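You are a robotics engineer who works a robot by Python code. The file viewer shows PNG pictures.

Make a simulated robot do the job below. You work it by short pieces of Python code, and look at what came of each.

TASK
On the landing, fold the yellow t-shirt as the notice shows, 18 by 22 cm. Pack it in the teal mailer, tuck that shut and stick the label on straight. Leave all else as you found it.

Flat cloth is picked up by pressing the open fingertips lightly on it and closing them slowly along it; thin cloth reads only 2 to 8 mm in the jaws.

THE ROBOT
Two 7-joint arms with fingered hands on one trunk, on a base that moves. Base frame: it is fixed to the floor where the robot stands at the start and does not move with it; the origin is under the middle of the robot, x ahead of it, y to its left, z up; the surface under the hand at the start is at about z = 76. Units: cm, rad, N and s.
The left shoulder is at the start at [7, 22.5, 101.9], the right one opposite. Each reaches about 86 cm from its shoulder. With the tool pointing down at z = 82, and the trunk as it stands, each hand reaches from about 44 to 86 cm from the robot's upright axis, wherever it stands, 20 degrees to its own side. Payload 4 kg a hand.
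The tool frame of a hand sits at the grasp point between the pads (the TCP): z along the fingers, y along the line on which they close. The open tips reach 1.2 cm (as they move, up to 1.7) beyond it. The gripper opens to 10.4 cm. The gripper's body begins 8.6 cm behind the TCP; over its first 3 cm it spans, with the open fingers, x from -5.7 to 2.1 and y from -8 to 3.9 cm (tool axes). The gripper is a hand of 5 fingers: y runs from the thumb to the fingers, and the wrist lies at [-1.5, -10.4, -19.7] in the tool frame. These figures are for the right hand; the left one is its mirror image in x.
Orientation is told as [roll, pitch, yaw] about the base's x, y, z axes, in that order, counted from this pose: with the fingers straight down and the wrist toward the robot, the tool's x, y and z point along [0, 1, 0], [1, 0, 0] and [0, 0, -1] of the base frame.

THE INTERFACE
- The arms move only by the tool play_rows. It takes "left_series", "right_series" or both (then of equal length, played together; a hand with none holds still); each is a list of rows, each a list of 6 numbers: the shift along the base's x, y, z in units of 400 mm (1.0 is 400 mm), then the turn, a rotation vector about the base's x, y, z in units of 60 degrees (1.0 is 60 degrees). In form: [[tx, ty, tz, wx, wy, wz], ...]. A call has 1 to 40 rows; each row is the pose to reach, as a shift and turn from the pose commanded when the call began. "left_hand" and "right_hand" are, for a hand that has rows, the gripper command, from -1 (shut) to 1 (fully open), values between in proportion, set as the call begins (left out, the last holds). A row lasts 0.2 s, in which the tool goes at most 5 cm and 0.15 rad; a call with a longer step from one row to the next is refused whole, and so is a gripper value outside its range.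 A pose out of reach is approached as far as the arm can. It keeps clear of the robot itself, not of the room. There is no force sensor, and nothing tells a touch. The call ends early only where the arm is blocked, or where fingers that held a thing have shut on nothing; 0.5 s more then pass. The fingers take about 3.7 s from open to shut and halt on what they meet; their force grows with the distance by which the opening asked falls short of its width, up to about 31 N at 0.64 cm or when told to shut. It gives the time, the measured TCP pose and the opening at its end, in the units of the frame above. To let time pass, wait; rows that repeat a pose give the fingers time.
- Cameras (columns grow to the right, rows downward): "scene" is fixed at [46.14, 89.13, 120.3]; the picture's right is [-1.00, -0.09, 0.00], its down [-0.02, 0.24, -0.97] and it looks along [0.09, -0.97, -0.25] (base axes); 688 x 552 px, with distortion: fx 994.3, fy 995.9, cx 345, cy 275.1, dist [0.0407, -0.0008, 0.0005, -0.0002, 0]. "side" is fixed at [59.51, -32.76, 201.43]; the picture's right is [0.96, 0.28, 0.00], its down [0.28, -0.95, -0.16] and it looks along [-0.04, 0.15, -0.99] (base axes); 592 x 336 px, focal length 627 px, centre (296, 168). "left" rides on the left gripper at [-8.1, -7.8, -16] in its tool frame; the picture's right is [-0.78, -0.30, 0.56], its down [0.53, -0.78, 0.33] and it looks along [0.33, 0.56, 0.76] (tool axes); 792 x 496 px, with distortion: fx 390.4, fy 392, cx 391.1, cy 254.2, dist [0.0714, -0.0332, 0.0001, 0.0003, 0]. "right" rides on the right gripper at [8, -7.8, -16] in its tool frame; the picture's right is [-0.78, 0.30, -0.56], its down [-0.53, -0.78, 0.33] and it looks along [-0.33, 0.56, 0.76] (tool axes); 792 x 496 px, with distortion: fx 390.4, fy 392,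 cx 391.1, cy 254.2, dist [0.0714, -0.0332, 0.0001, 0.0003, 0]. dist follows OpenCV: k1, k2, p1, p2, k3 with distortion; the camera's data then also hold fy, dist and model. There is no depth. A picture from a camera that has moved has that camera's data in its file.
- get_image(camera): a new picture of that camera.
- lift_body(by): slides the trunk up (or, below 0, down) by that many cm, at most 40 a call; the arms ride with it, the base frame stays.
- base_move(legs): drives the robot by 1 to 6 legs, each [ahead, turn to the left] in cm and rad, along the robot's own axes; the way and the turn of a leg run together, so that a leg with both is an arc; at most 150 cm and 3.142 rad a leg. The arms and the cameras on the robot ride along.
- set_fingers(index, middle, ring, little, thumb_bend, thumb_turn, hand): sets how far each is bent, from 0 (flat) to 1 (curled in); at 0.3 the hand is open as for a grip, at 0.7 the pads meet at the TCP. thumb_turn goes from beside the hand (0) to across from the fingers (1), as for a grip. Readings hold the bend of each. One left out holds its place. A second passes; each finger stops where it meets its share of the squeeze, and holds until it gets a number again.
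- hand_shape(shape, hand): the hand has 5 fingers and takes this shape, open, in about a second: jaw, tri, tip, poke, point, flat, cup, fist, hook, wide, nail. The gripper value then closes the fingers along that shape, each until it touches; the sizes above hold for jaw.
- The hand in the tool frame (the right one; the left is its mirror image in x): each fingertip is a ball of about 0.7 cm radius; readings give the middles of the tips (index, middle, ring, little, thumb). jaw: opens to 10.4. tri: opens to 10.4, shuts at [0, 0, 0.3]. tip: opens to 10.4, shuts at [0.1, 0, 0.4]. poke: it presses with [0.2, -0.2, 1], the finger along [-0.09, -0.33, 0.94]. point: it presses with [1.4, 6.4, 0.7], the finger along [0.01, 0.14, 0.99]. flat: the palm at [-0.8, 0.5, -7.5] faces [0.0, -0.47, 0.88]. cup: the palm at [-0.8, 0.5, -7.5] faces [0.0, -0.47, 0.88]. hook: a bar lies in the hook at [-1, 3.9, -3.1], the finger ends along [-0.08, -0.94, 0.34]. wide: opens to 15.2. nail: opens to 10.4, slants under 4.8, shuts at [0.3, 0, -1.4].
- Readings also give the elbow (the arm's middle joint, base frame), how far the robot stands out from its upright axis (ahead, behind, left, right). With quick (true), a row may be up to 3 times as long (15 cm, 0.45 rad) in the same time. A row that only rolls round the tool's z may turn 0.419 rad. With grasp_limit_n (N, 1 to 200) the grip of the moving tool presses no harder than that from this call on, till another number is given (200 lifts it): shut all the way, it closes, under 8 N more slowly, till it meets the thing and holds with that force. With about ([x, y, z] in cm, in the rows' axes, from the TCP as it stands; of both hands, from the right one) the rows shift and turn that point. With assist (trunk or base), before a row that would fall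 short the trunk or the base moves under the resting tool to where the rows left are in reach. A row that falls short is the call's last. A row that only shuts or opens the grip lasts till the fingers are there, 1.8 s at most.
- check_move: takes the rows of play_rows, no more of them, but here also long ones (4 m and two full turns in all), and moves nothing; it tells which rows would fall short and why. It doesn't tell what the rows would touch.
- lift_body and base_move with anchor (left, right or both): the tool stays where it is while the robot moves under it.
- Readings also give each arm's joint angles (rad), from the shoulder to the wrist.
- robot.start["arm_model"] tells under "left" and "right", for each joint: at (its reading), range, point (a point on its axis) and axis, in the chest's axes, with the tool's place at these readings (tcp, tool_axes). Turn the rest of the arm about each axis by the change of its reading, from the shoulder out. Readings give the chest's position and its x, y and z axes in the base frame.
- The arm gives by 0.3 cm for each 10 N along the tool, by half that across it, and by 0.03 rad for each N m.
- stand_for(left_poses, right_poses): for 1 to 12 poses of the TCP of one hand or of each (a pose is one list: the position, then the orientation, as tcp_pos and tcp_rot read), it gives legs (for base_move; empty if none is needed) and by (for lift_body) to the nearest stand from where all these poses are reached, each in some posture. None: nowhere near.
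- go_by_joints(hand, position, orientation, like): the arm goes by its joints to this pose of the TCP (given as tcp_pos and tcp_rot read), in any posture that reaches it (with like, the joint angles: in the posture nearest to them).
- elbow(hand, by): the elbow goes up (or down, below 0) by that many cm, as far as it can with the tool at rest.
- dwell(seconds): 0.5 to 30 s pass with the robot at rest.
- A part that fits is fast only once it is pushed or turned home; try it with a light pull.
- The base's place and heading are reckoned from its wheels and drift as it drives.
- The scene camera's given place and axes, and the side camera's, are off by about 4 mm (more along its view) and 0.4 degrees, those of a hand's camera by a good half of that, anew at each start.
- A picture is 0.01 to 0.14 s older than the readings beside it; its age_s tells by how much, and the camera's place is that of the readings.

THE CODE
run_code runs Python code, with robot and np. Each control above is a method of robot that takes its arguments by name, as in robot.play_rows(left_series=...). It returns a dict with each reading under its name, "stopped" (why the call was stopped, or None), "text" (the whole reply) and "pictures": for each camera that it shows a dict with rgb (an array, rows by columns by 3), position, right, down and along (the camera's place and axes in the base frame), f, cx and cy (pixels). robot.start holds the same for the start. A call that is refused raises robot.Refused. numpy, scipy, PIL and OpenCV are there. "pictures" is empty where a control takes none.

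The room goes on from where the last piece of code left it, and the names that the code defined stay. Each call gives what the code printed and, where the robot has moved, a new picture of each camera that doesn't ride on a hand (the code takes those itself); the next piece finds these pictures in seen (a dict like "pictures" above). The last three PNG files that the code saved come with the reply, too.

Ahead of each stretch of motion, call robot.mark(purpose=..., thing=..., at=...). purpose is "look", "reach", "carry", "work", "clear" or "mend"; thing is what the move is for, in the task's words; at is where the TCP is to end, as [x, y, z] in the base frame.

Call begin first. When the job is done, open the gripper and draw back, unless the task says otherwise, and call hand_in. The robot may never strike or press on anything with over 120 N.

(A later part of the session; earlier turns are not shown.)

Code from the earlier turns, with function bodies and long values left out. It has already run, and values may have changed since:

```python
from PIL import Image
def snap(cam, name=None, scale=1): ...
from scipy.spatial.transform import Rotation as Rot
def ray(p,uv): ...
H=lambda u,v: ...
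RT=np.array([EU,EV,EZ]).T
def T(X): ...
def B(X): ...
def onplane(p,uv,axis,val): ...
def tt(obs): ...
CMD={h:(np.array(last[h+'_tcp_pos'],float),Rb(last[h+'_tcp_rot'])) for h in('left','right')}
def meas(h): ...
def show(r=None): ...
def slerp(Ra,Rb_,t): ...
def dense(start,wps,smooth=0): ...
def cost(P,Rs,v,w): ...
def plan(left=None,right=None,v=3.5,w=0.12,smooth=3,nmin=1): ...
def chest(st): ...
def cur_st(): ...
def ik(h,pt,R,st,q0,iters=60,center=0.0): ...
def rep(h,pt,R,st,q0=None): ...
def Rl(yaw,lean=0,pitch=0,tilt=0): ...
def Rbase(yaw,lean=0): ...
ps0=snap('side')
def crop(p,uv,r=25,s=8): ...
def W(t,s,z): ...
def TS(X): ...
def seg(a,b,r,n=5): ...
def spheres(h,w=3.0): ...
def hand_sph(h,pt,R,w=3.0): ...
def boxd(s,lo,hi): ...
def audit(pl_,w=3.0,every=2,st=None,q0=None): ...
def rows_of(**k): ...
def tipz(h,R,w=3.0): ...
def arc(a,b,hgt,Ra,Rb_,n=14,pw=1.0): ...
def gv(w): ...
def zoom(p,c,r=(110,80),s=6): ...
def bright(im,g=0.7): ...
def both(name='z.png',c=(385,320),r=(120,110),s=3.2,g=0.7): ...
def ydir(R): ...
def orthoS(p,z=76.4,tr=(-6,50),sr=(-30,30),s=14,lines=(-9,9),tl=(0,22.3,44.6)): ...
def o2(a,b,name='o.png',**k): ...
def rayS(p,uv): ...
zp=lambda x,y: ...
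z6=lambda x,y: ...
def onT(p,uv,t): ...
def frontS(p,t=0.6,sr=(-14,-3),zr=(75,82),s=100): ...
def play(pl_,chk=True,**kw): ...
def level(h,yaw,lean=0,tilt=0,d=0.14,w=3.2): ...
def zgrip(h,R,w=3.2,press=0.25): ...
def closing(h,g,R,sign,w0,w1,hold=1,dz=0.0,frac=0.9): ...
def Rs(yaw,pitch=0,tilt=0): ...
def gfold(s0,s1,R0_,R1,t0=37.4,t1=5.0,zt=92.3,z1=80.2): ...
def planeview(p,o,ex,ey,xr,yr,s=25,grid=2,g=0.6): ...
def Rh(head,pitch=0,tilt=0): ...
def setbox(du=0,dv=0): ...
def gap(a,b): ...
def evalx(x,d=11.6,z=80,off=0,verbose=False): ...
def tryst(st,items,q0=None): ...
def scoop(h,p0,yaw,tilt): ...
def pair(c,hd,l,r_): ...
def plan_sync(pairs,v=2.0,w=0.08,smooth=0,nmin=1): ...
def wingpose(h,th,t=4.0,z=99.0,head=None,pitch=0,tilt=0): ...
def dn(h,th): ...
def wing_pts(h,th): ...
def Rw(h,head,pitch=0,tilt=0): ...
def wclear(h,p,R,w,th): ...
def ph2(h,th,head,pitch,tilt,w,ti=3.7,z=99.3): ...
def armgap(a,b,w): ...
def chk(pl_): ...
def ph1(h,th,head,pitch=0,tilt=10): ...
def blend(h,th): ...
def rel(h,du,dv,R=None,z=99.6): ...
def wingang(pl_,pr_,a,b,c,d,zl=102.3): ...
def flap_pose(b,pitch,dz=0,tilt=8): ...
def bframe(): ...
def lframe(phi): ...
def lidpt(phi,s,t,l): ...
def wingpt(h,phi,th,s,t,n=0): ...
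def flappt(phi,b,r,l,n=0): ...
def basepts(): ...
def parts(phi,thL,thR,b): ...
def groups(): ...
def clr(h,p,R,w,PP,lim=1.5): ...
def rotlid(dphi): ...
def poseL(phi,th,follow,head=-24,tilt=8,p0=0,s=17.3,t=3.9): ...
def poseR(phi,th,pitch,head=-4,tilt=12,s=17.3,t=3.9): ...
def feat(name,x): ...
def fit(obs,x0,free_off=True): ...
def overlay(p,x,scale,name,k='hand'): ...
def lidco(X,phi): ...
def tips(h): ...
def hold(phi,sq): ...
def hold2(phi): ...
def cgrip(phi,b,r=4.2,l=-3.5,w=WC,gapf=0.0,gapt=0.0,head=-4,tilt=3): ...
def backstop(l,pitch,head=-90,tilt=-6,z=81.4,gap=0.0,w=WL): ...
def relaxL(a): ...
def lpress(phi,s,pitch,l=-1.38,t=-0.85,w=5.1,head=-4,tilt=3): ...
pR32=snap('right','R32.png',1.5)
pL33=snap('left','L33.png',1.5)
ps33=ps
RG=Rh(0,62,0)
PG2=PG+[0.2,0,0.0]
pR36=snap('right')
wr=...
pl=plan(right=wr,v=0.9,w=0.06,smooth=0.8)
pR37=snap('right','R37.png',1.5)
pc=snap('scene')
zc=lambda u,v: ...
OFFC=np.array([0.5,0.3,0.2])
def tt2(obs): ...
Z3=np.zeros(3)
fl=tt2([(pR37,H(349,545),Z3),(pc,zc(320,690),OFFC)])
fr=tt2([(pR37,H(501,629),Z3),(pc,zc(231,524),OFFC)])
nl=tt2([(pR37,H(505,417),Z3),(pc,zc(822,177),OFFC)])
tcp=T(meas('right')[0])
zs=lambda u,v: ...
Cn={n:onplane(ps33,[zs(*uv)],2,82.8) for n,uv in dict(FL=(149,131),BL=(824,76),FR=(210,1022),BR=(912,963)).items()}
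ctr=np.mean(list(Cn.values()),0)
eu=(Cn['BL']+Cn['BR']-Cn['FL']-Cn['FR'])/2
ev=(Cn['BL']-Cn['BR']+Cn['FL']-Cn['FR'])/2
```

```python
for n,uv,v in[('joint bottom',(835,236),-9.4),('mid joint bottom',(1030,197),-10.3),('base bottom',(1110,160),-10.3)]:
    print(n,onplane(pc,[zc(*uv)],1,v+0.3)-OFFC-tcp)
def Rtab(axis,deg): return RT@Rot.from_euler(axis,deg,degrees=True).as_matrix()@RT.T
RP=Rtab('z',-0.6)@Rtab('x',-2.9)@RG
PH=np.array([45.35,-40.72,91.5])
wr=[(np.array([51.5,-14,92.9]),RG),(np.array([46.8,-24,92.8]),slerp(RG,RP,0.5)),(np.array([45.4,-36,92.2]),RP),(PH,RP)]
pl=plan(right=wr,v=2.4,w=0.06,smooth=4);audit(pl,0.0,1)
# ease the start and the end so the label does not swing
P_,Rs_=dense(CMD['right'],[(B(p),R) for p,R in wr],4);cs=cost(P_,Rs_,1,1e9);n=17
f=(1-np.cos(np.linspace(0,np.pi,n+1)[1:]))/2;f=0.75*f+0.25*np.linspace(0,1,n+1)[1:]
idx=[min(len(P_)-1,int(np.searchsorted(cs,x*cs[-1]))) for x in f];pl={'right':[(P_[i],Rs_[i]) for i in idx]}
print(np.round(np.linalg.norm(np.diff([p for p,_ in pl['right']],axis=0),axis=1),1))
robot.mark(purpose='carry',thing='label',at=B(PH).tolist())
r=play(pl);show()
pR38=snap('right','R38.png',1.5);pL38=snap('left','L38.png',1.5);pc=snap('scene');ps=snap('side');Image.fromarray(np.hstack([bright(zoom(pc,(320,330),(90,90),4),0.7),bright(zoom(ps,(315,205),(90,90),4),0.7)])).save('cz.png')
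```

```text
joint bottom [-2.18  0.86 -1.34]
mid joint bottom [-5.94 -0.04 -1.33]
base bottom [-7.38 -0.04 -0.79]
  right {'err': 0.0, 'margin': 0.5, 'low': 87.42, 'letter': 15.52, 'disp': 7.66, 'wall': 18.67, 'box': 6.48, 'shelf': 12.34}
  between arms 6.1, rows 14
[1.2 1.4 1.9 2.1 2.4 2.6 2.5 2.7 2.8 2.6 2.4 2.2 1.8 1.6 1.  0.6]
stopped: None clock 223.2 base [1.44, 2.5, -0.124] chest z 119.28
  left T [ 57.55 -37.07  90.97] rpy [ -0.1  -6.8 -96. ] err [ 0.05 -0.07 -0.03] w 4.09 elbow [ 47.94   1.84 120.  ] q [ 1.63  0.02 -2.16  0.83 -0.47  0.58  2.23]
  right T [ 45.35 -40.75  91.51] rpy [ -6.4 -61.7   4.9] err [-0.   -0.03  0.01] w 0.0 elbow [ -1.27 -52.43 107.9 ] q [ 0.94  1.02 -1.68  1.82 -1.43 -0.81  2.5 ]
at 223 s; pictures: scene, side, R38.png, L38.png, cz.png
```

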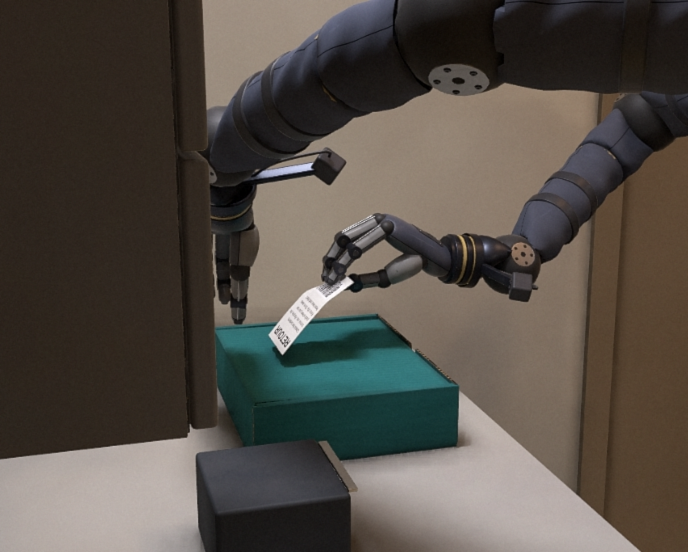

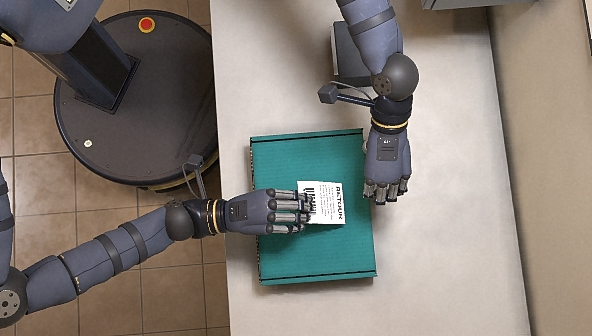

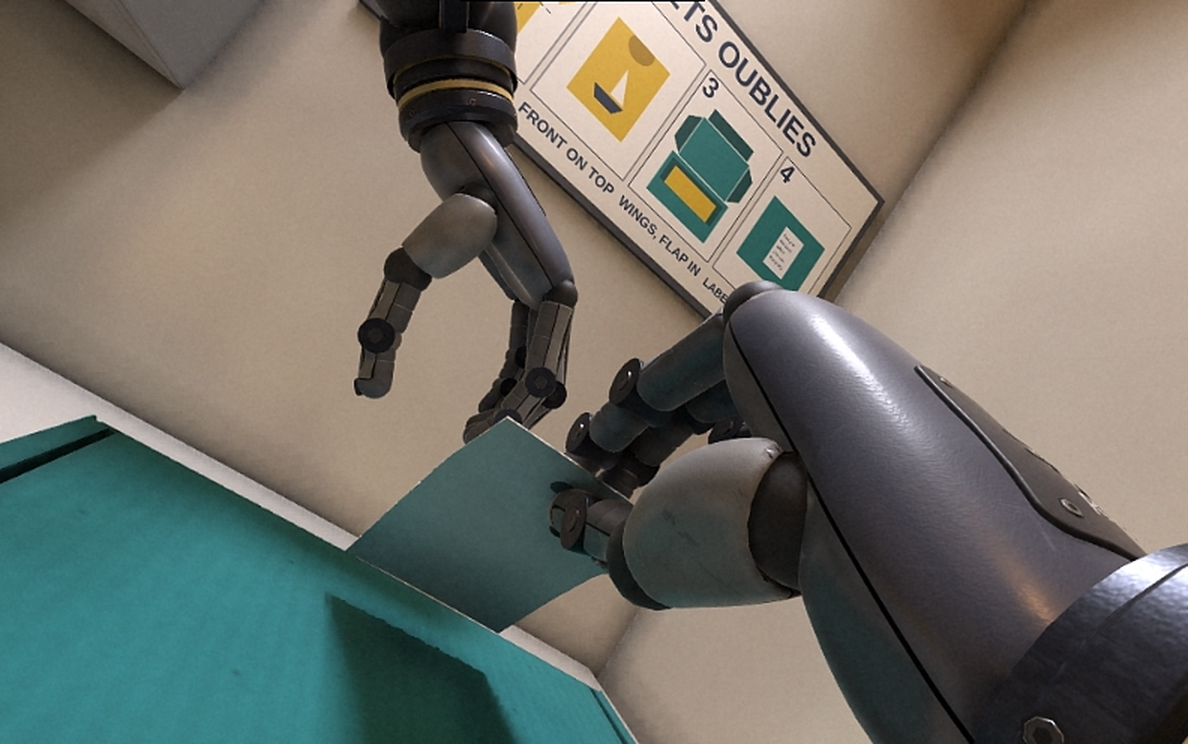

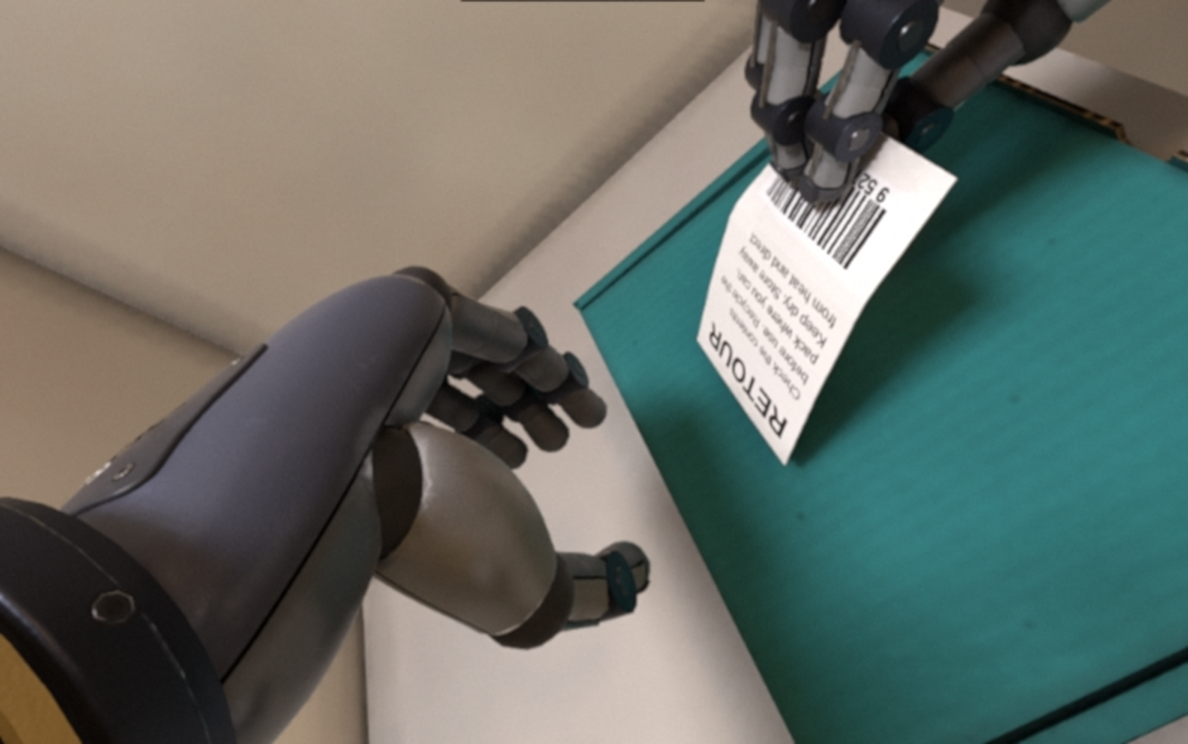

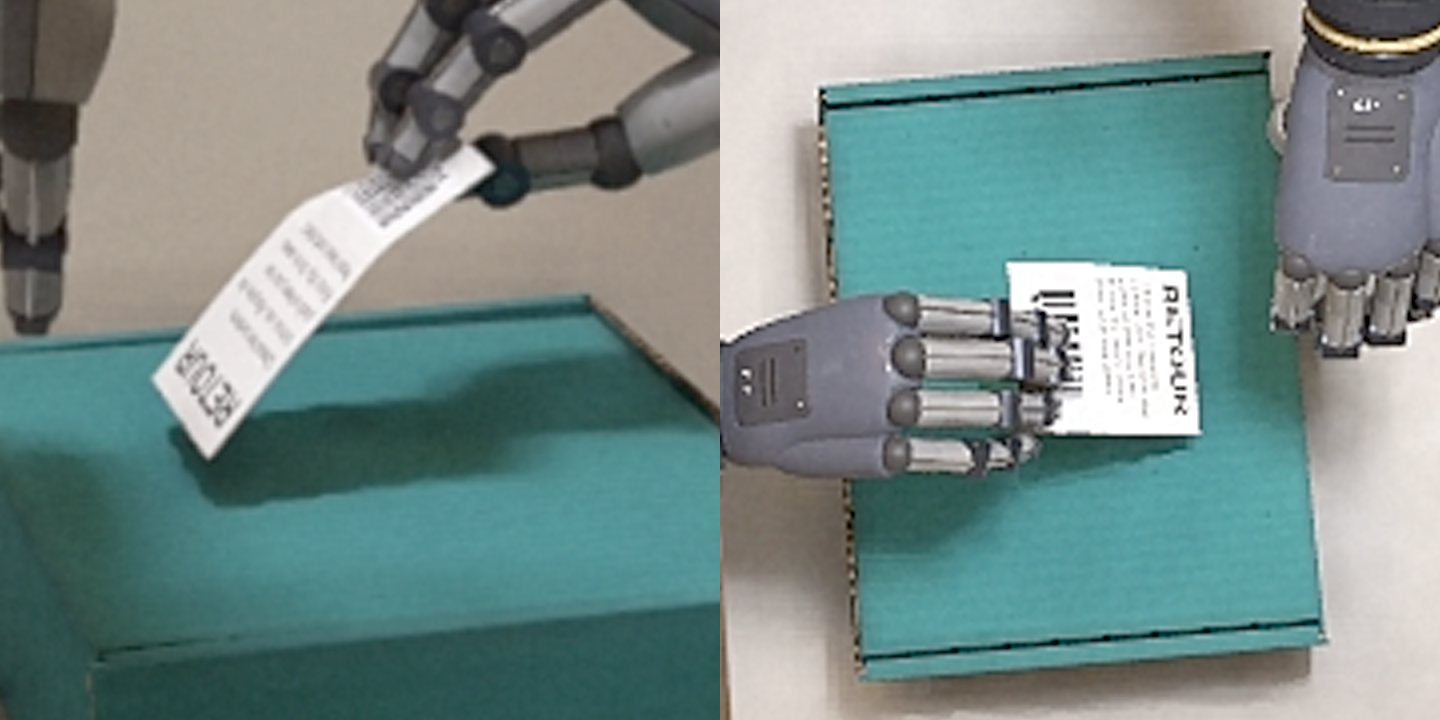

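```python
fl=tt([(pR38,H(346,550)),(pL38,H(786,464))]);fr=tt([(pR38,H(499,632)),(pL38,H(697,339))]);nl=tt([(pR38,H(508,417)),(pL38,H(957,179))])
print(fl,fr,nl);e=fl[0]-fr[0];print('mid',(fl[0]+fr[0])/2,'yaw',np.degrees(np.arctan2(-e[0],e[1])),'roll',np.degrees(e[2]/7.7))
print('BR',tt([(pR38,H(592,688)),(pL38,H(573,304))]))
print('specks',tt([(pR38,H(235,673)),(pL38,H(1026,624))]),tt([(pR32,H(487,287)),(pL38,H(1014,399))]),tt([(pR32,H(558,155)),(pL38,H(800,516))]),tt([(pR32,H(543,455)),(pL38,H(1051,241))]))
zs=lambda u,v:(315-90+(u-720)/4,205-90+v/4)
a,b=onplane(ps,[zs(1186,270),zs(1201,434)],2,fl[0][2]);print(a,b,'side yaw',np.degrees(np.arctan2(-(a-b)[0],(a-b)[1])),onplane(ps,[zs(1005,262)],2,nl[0][2]))
```

```text
(array([ 52.72, -37.25,  84.53]), array([0.17, 0.17])) (array([ 52.8 , -44.91,  84.58]), array([0.15, 0.15])) (array([ 44.6 , -37.18,  92.29]), array([0.12, 0.12]))
mid [ 52.76 -41.08  84.55] yaw 0.5529106002941692 roll -0.3887749980812302
BR (array([ 58.04, -54.55,  83.02]), array([0.34, 0.34]))
specks (array([ 49.55, -33.16,  80.2 ]), array([2.81, 2.81])) (array([ 45.35, -35.52,  82.73]), array([0.19, 0.19])) (array([ 53.55, -35.94,  82.97]), array([0.18, 0.18])) (array([ 40.42, -39.81,  82.49]), array([0.18, 0.18]))
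[ 53.67 -36.5   84.53] [ 53.65 -44.23  84.53] side yaw -0.16692893562793149 [ 45.12 -36.52  92.29]
at 223 s; pictures: none, as the robot has not moved
```

```python
RP2=Rtab('z',-0.25)@RP;vv=-40.5
RLp=Rh(-96,0,0)
pLh=T(CMD['left'][0]);RLh=CMD['left'][1]
Lw=lambda f:(pLh+(np.array([51.7,-40.5,86.8])-pLh)*np.array([f,f,f**1.5]),slerp(RLh,RLp,f))
pairs=[(Lw(0.0),(np.array([45.35,vv,90.7]),RP2)),(Lw(0.04),(np.array([45.3,vv,89.85]),RP2)),(Lw(0.2),(np.array([44.1,vv,88.4]),RP2)),(Lw(0.55),(np.array([43.3,vv,86.8]),RP2)),(Lw(1.0),(np.array([42.9,vv,85.3]),RP2))]
pl=plan_sync(pairs,v=0.85,w=0.05,smooth=0.5);audit(pl,2.0,1)
robot.mark(purpose='carry',thing='label: lay it on the lid',at=B(pairs[-1][1][0]).tolist())
r=play(pl);show()
pR39=snap('right','R39.png',1.5);pL39=snap('left','L39.png',1.5);pc=snap('scene');ps=snap('side');Image.fromarray(np.hstack([bright(zoom(pc,(330,340),(75,75),4.8),0.7),bright(zoom(ps,(315,205),(90,90),4),0.7)])).save('cz.png')
```

```text
left {'err': 0.0, 'margin': 0.31, 'low': 85.68, 'letter': 8.97, 'disp': 18.83, 'wall': 26.86, 'box': 2.78, 'shelf': 9.63}
  right {'err': 0.0, 'margin': 0.39, 'low': 81.22, 'letter': 36.6, 'disp': 24.88, 'wall': 16.01, 'box': -0.12, 'shelf': 6.73}
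  between arms 5.5, rows 13
stopped: None clock 226.9 base [1.44, 2.5, -0.124] chest z 119.43
  left T [ 51.71 -40.59  86.81] rpy [  0.2  -0.2 -95.9] err [ 0.01 -0.09  0.01] w 4.09 elbow [ 44.9   -2.45 116.8 ] q [ 1.52 -0.13 -2.06  0.74 -0.87  0.63  2.54]
  right T [ 42.91 -40.52  85.35] rpy [ -6.4 -61.6   4.8] err [ 0.01 -0.02  0.05] w 0.0 elbow [ -1.01 -51.46 105.6 ] q [ 0.85  0.96 -1.75  1.69 -1.56 -0.94  2.6 ]
at 227 s; pictures: scene, side, R39.png, L39.png, cz.png
```

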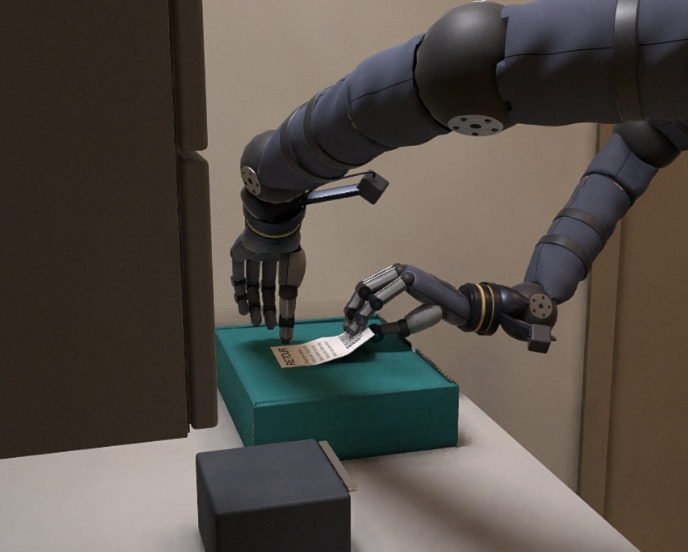

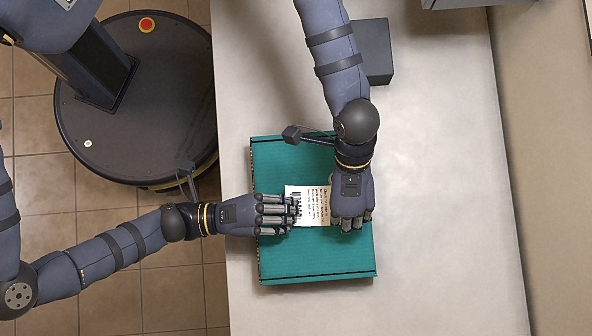

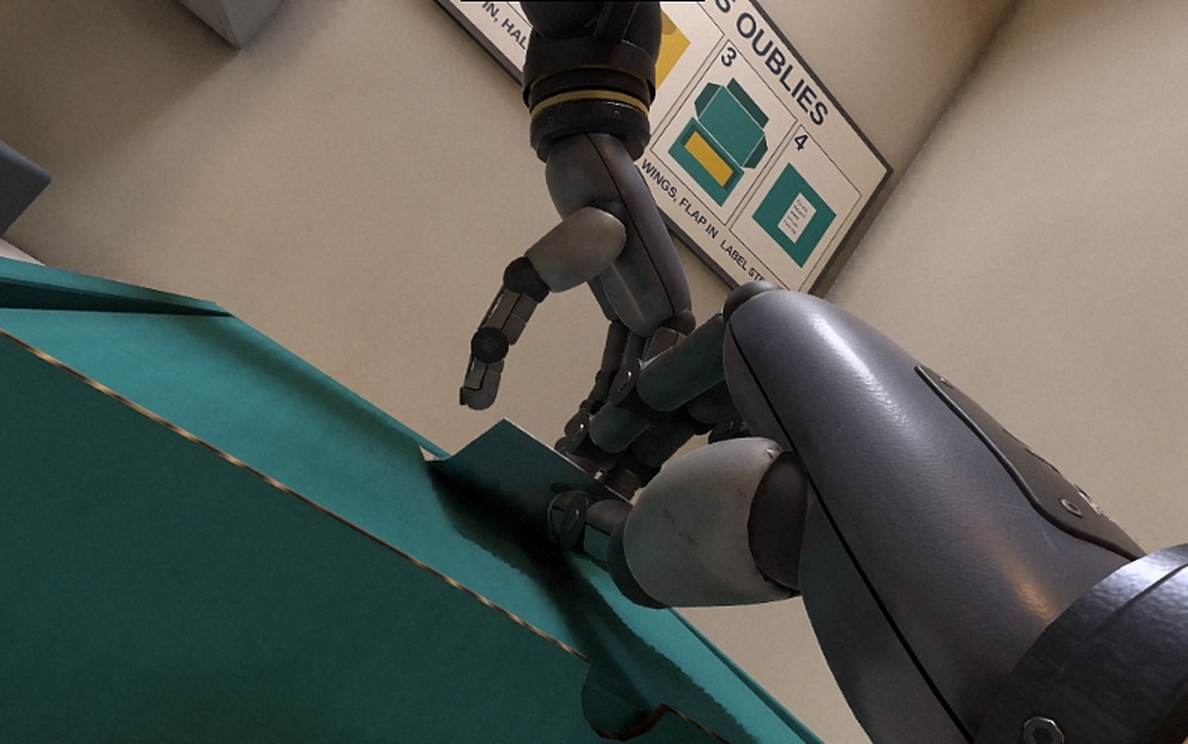

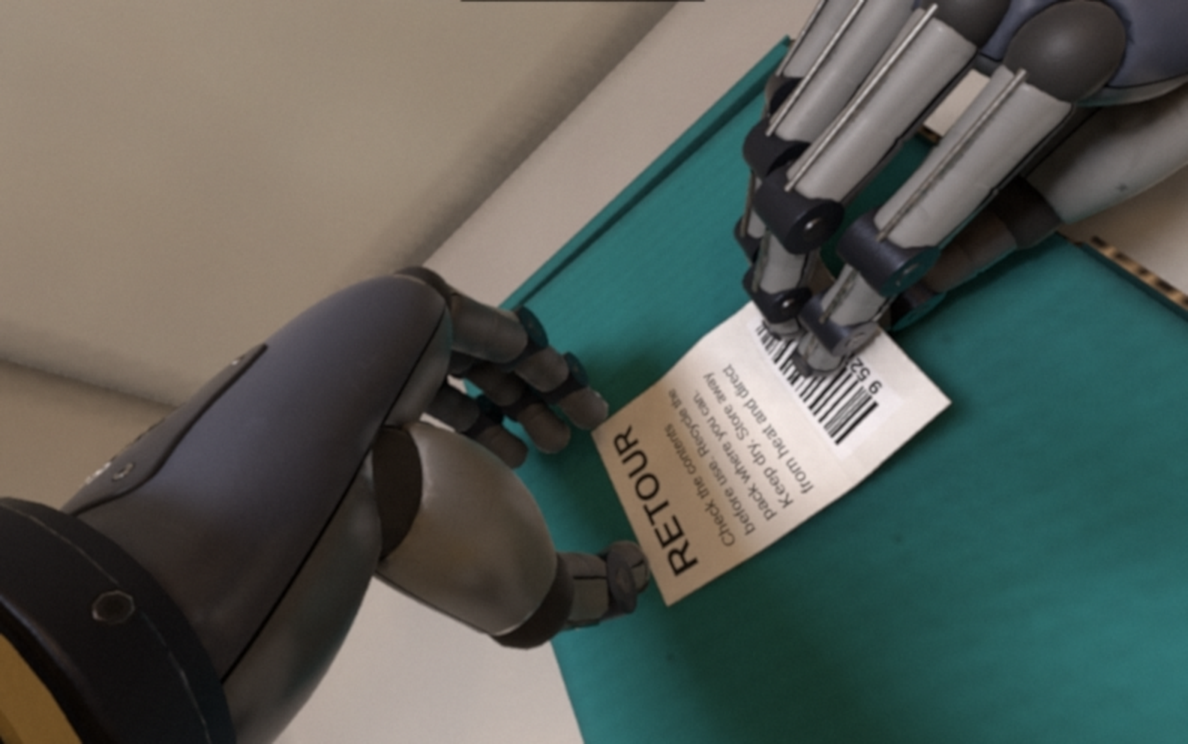

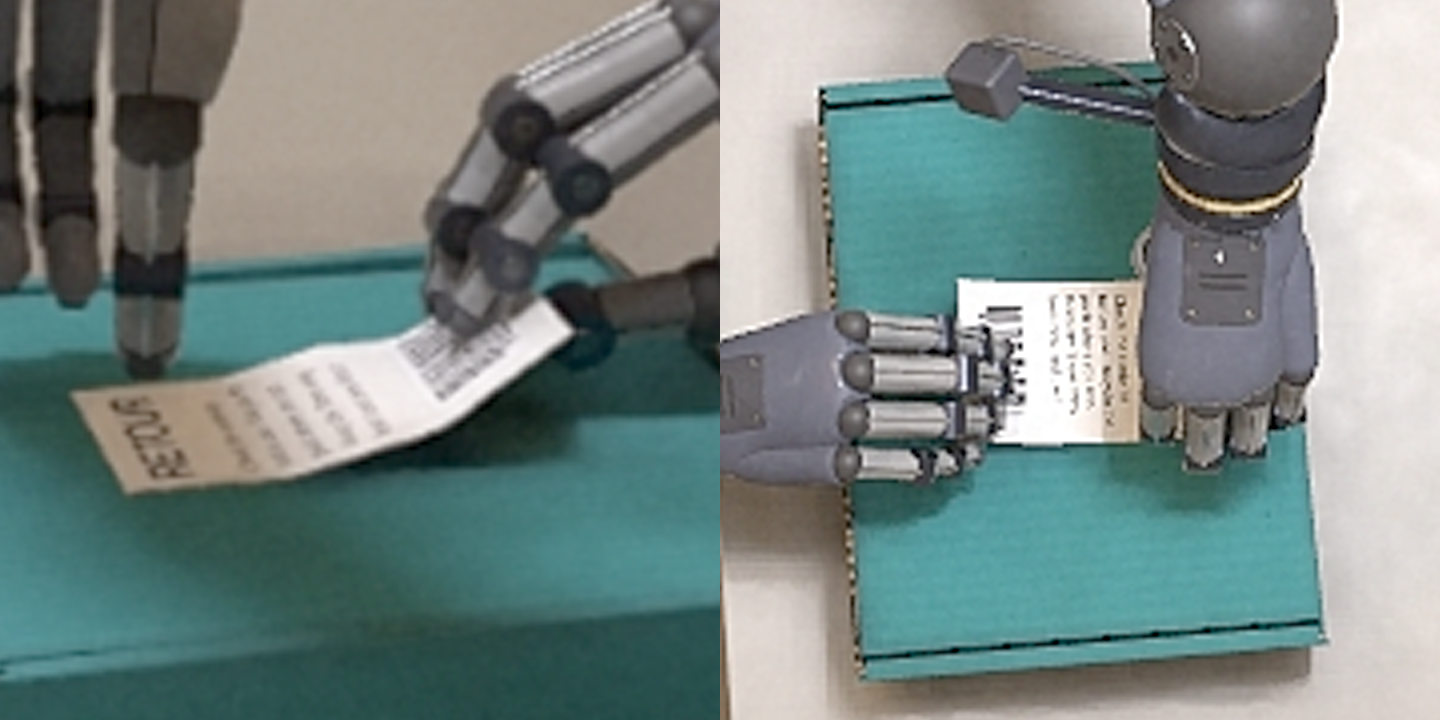

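```python
a,b=onplane(pL39,[H(667,606),H(591,433)],2,82.97);print(a,b,'far edge yaw',np.degrees(np.arctan2(-(a-b)[0],(a-b)[1])))
print('near L',tt([(pR39,H(503,418)),(pL39,H(951,402))]))
print('left edge',onplane(pL39,[H(667,606),H(750,559)],2,82.93),'right edge',onplane(pL39,[H(591,433),H(660,380)],2,82.93))
im1=planeview(pL39,(0,0,82.9),(1,0,0),(0,1,0),(35,60),(-57,-30),s=28)
im2=planeview(ps,(0.85,0.7,82.9),(1,0,0),(0,1,0),(35,60),(-57,-30),s=28)
Image.fromarray(np.hstack([im1,im2])).save('pv.png')
```

```text
[ 52.83 -37.51  82.97] [ 52.57 -45.08  82.97] far edge yaw -1.9750670144113287
near L (array([ 42.19, -36.93,  85.99]), array([0.17, 0.17]))
left edge [[ 52.85 -37.52  82.93]
 [ 49.44 -37.33  82.93]] right edge [[ 52.59 -45.1   82.93]
 [ 48.83 -45.04  82.93]]
at 227 s; pictures: pv.png
```

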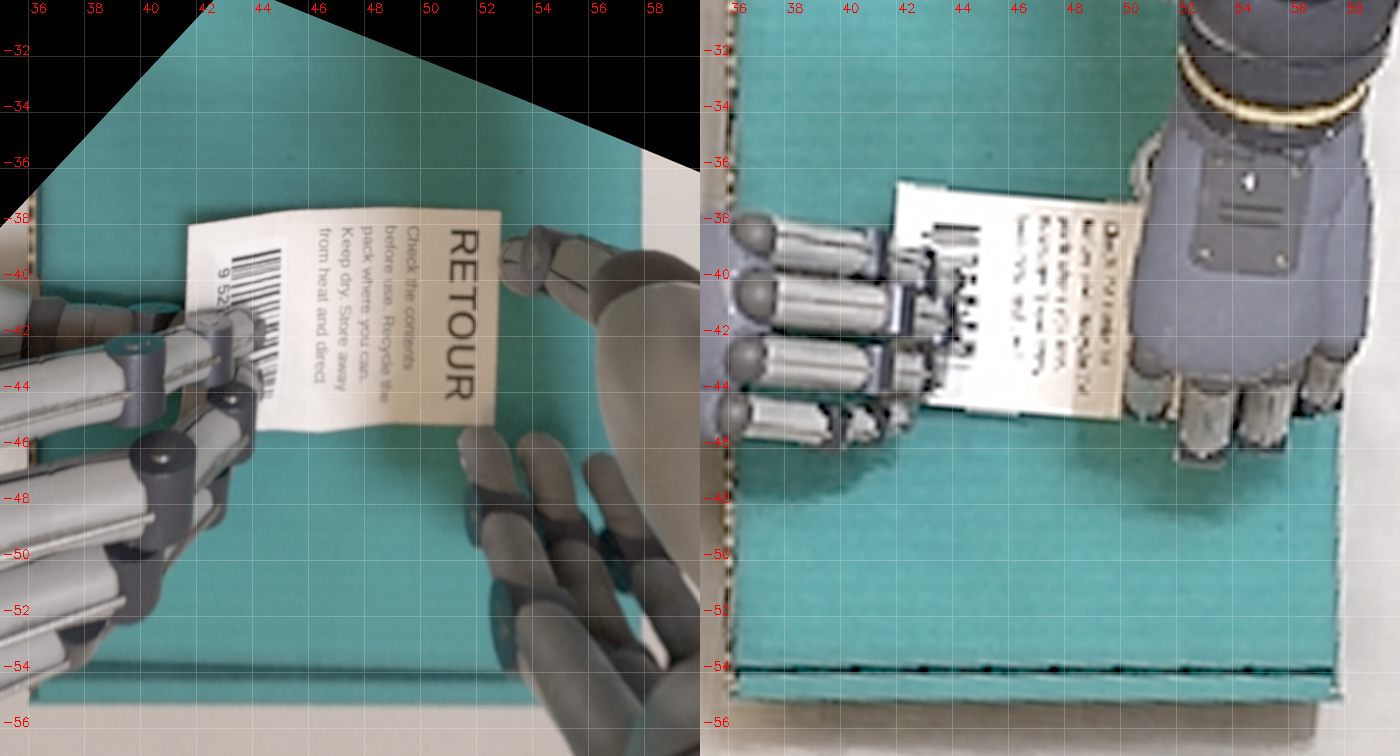

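```python
RP3=Rtab('z',2.0)@RP2;PP3=np.array([42.9,vv-0.25,85.3])
pl=plan_sync([((np.array([51.35,-40.75,85.0]),RLp),(PP3,RP3))],v=0.7,w=0.02)
robot.mark(purpose='work',thing='label: square it on the lid',at=B(PP3).tolist())
r=play(pl);show()
pL40=snap('left');ps=snap('side');pc=snap('scene')
im1=planeview(pL40,(0,0,82.9),(1,0,0),(0,1,0),(35,60),(-57,-30),s=28)
im2=planeview(ps,(0.85,0.7,82.9),(1,0,0),(0,1,0),(35,60),(-57,-30),s=28)
Image.fromarray(np.hstack([im1,im2])).save('pv.png');Image.fromarray(bright(zoom(pc,(330,340),(90,60),7),0.7)).save('cz.png');print(tips('left'))
```

```text
stopped: None clock 227.9 base [1.44, 2.5, -0.124] chest z 119.23
  left T [ 51.33 -40.83  84.97] rpy [  0.2  -0.2 -95.9] err [-0.02 -0.08 -0.03] w 4.09 elbow [ 44.52  -2.63 114.7 ] q [ 1.46 -0.14 -1.99  0.7  -0.97  0.64  2.56]
  right T [ 42.94 -40.79  85.33] rpy [ -6.5 -61.6   6.7] err [ 0.04 -0.04  0.03] w 0.0 elbow [ -1.08 -51.64 105.8 ] q [ 0.87  0.97 -1.76  1.68 -1.61 -0.92  2.66]
[[ 50.41 -43.54  84.51]
 [ 52.16 -43.76  84.58]
 [ 53.81 -43.97  84.98]
 [ 55.1  -44.39  86.16]
 [ 51.63 -37.92  84.66]]
at 228 s; pictures: scene, side, pv.png, cz.png
```

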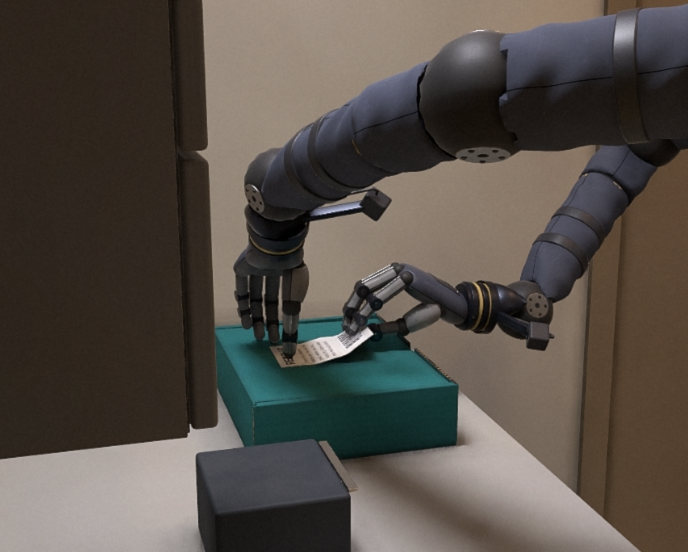

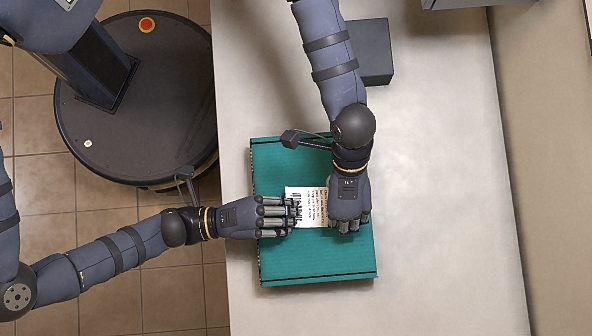

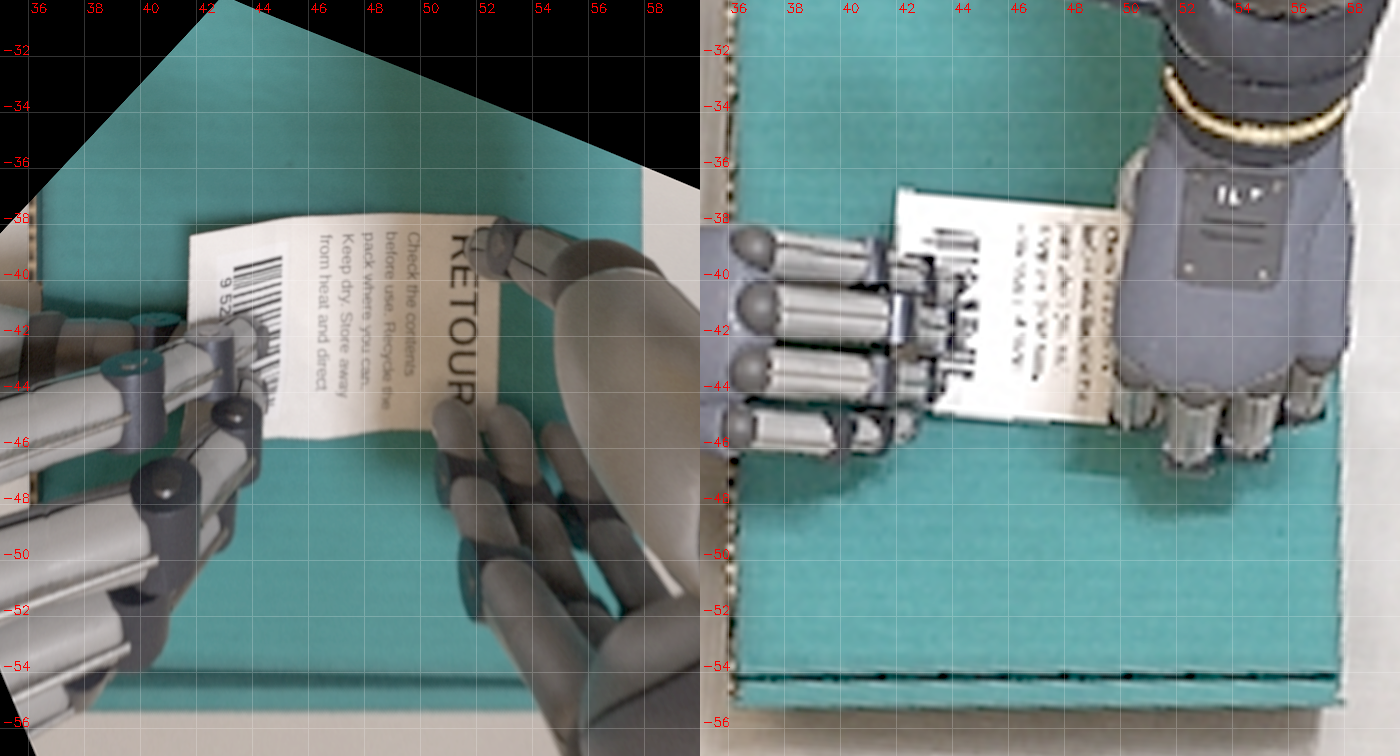

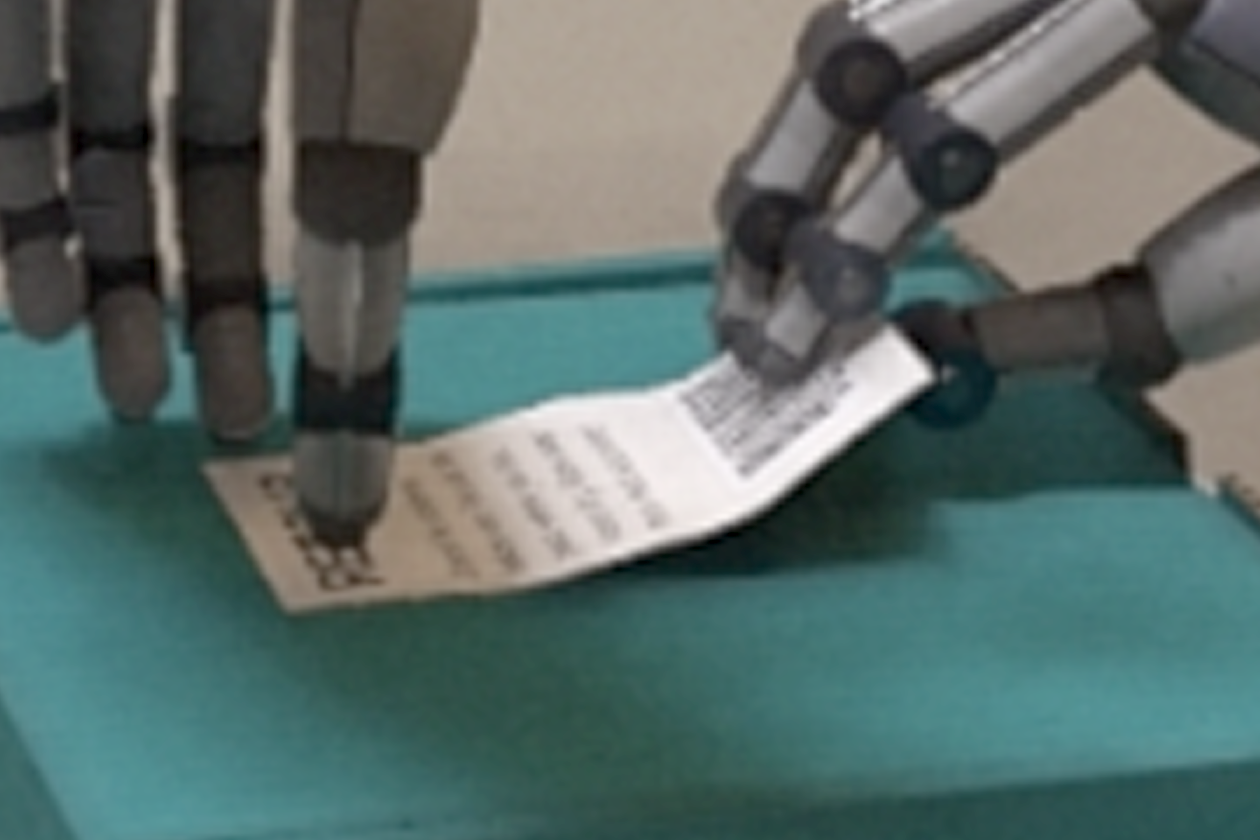

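```python
PLp=np.array([51.35,-40.9,84.0])
pl=plan(left=[(PLp,RLp)],v=0.35)
robot.mark(purpose='work',thing='label: press its far end down',at=B(PLp).tolist())
r=play(pl);show();print(tips('left'))
pc=snap('scene');Image.fromarray(bright(zoom(pc,(330,340),(90,60),7),0.7)).save('cz.png')
```

```text
stopped: None clock 229.0 base [1.44, 2.5, -0.124] chest z 119.19
  left T [ 51.37 -41.02  84.22] rpy [  0.2  -0.4 -95.8] err [ 0.02 -0.12  0.22] w 4.19 elbow [ 44.16  -2.71 113.3 ] q [ 1.41 -0.15 -1.91  0.66 -1.06  0.66  2.55]
  right T [ 42.94 -40.74  85.34] rpy [ -6.4 -61.6   6.6] err [0.04 0.01 0.04] w 0.0 elbow [ -1.08 -51.64 105.8 ] q [ 0.87  0.97 -1.76  1.68 -1.61 -0.92  2.66]
[[ 50.53 -43.68  83.85]
 [ 52.21 -43.96  83.84]
 [ 53.86 -44.16  84.24]
 [ 55.15 -44.57  85.43]
 [ 51.66 -38.12  83.9 ]]
at 229 s; pictures: scene, side, cz.png
```

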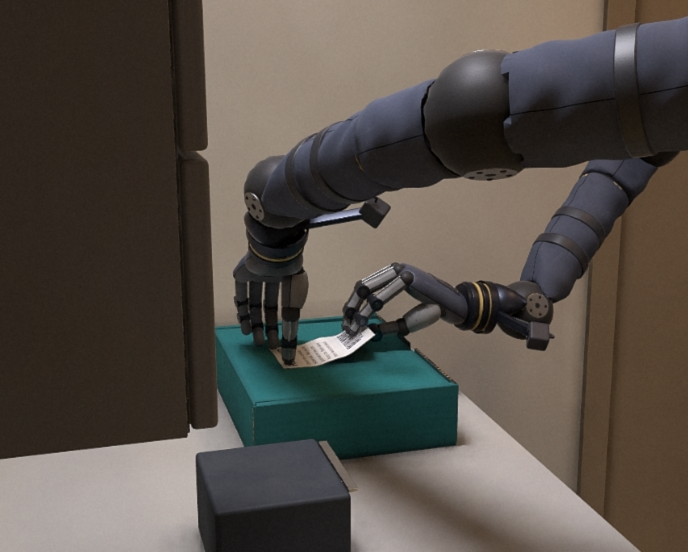

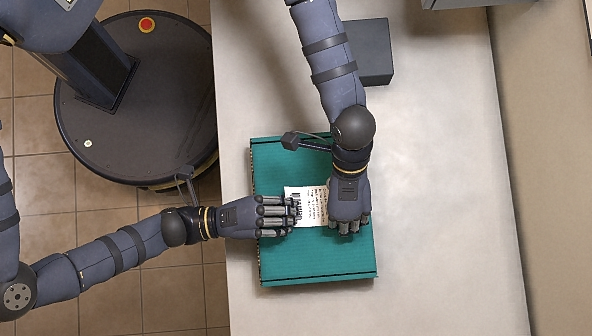

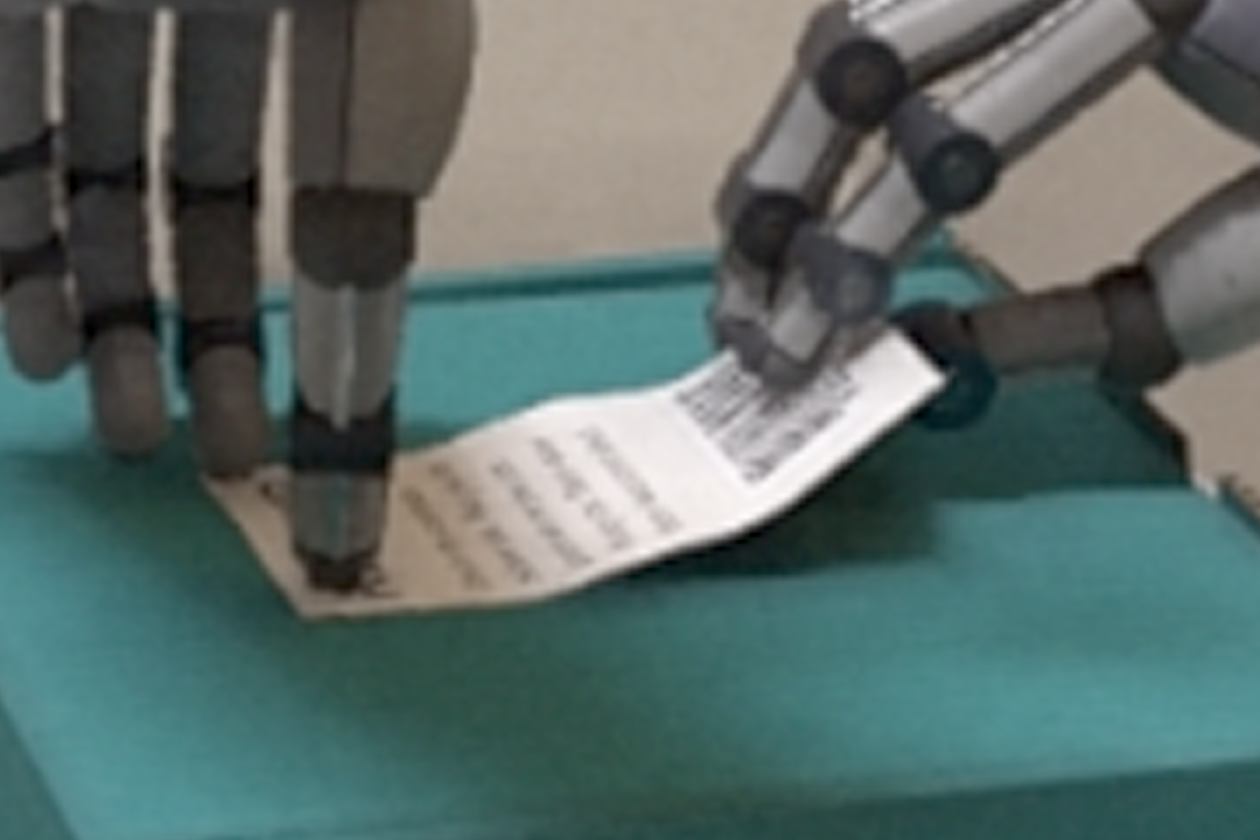

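```python
pL41=snap('left','L41.png',1.5);ps=snap('side');pR41=snap('right')
im1=planeview(pL41,(0,0,82.9),(1,0,0),(0,1,0),(35,60),(-57,-30),s=28)
im2=planeview(ps,(0.85,0.7,82.9),(1,0,0),(0,1,0),(35,60),(-57,-30),s=28)
Image.fromarray(np.hstack([im1,im2])).save('pv.png');Image.fromarray(bright(zoom(pR41,(370,350),(140,110),5),0.55)).save('Rz.png')
```

```text
at 229 s; pictures: L41.png, pv.png, Rz.png
```

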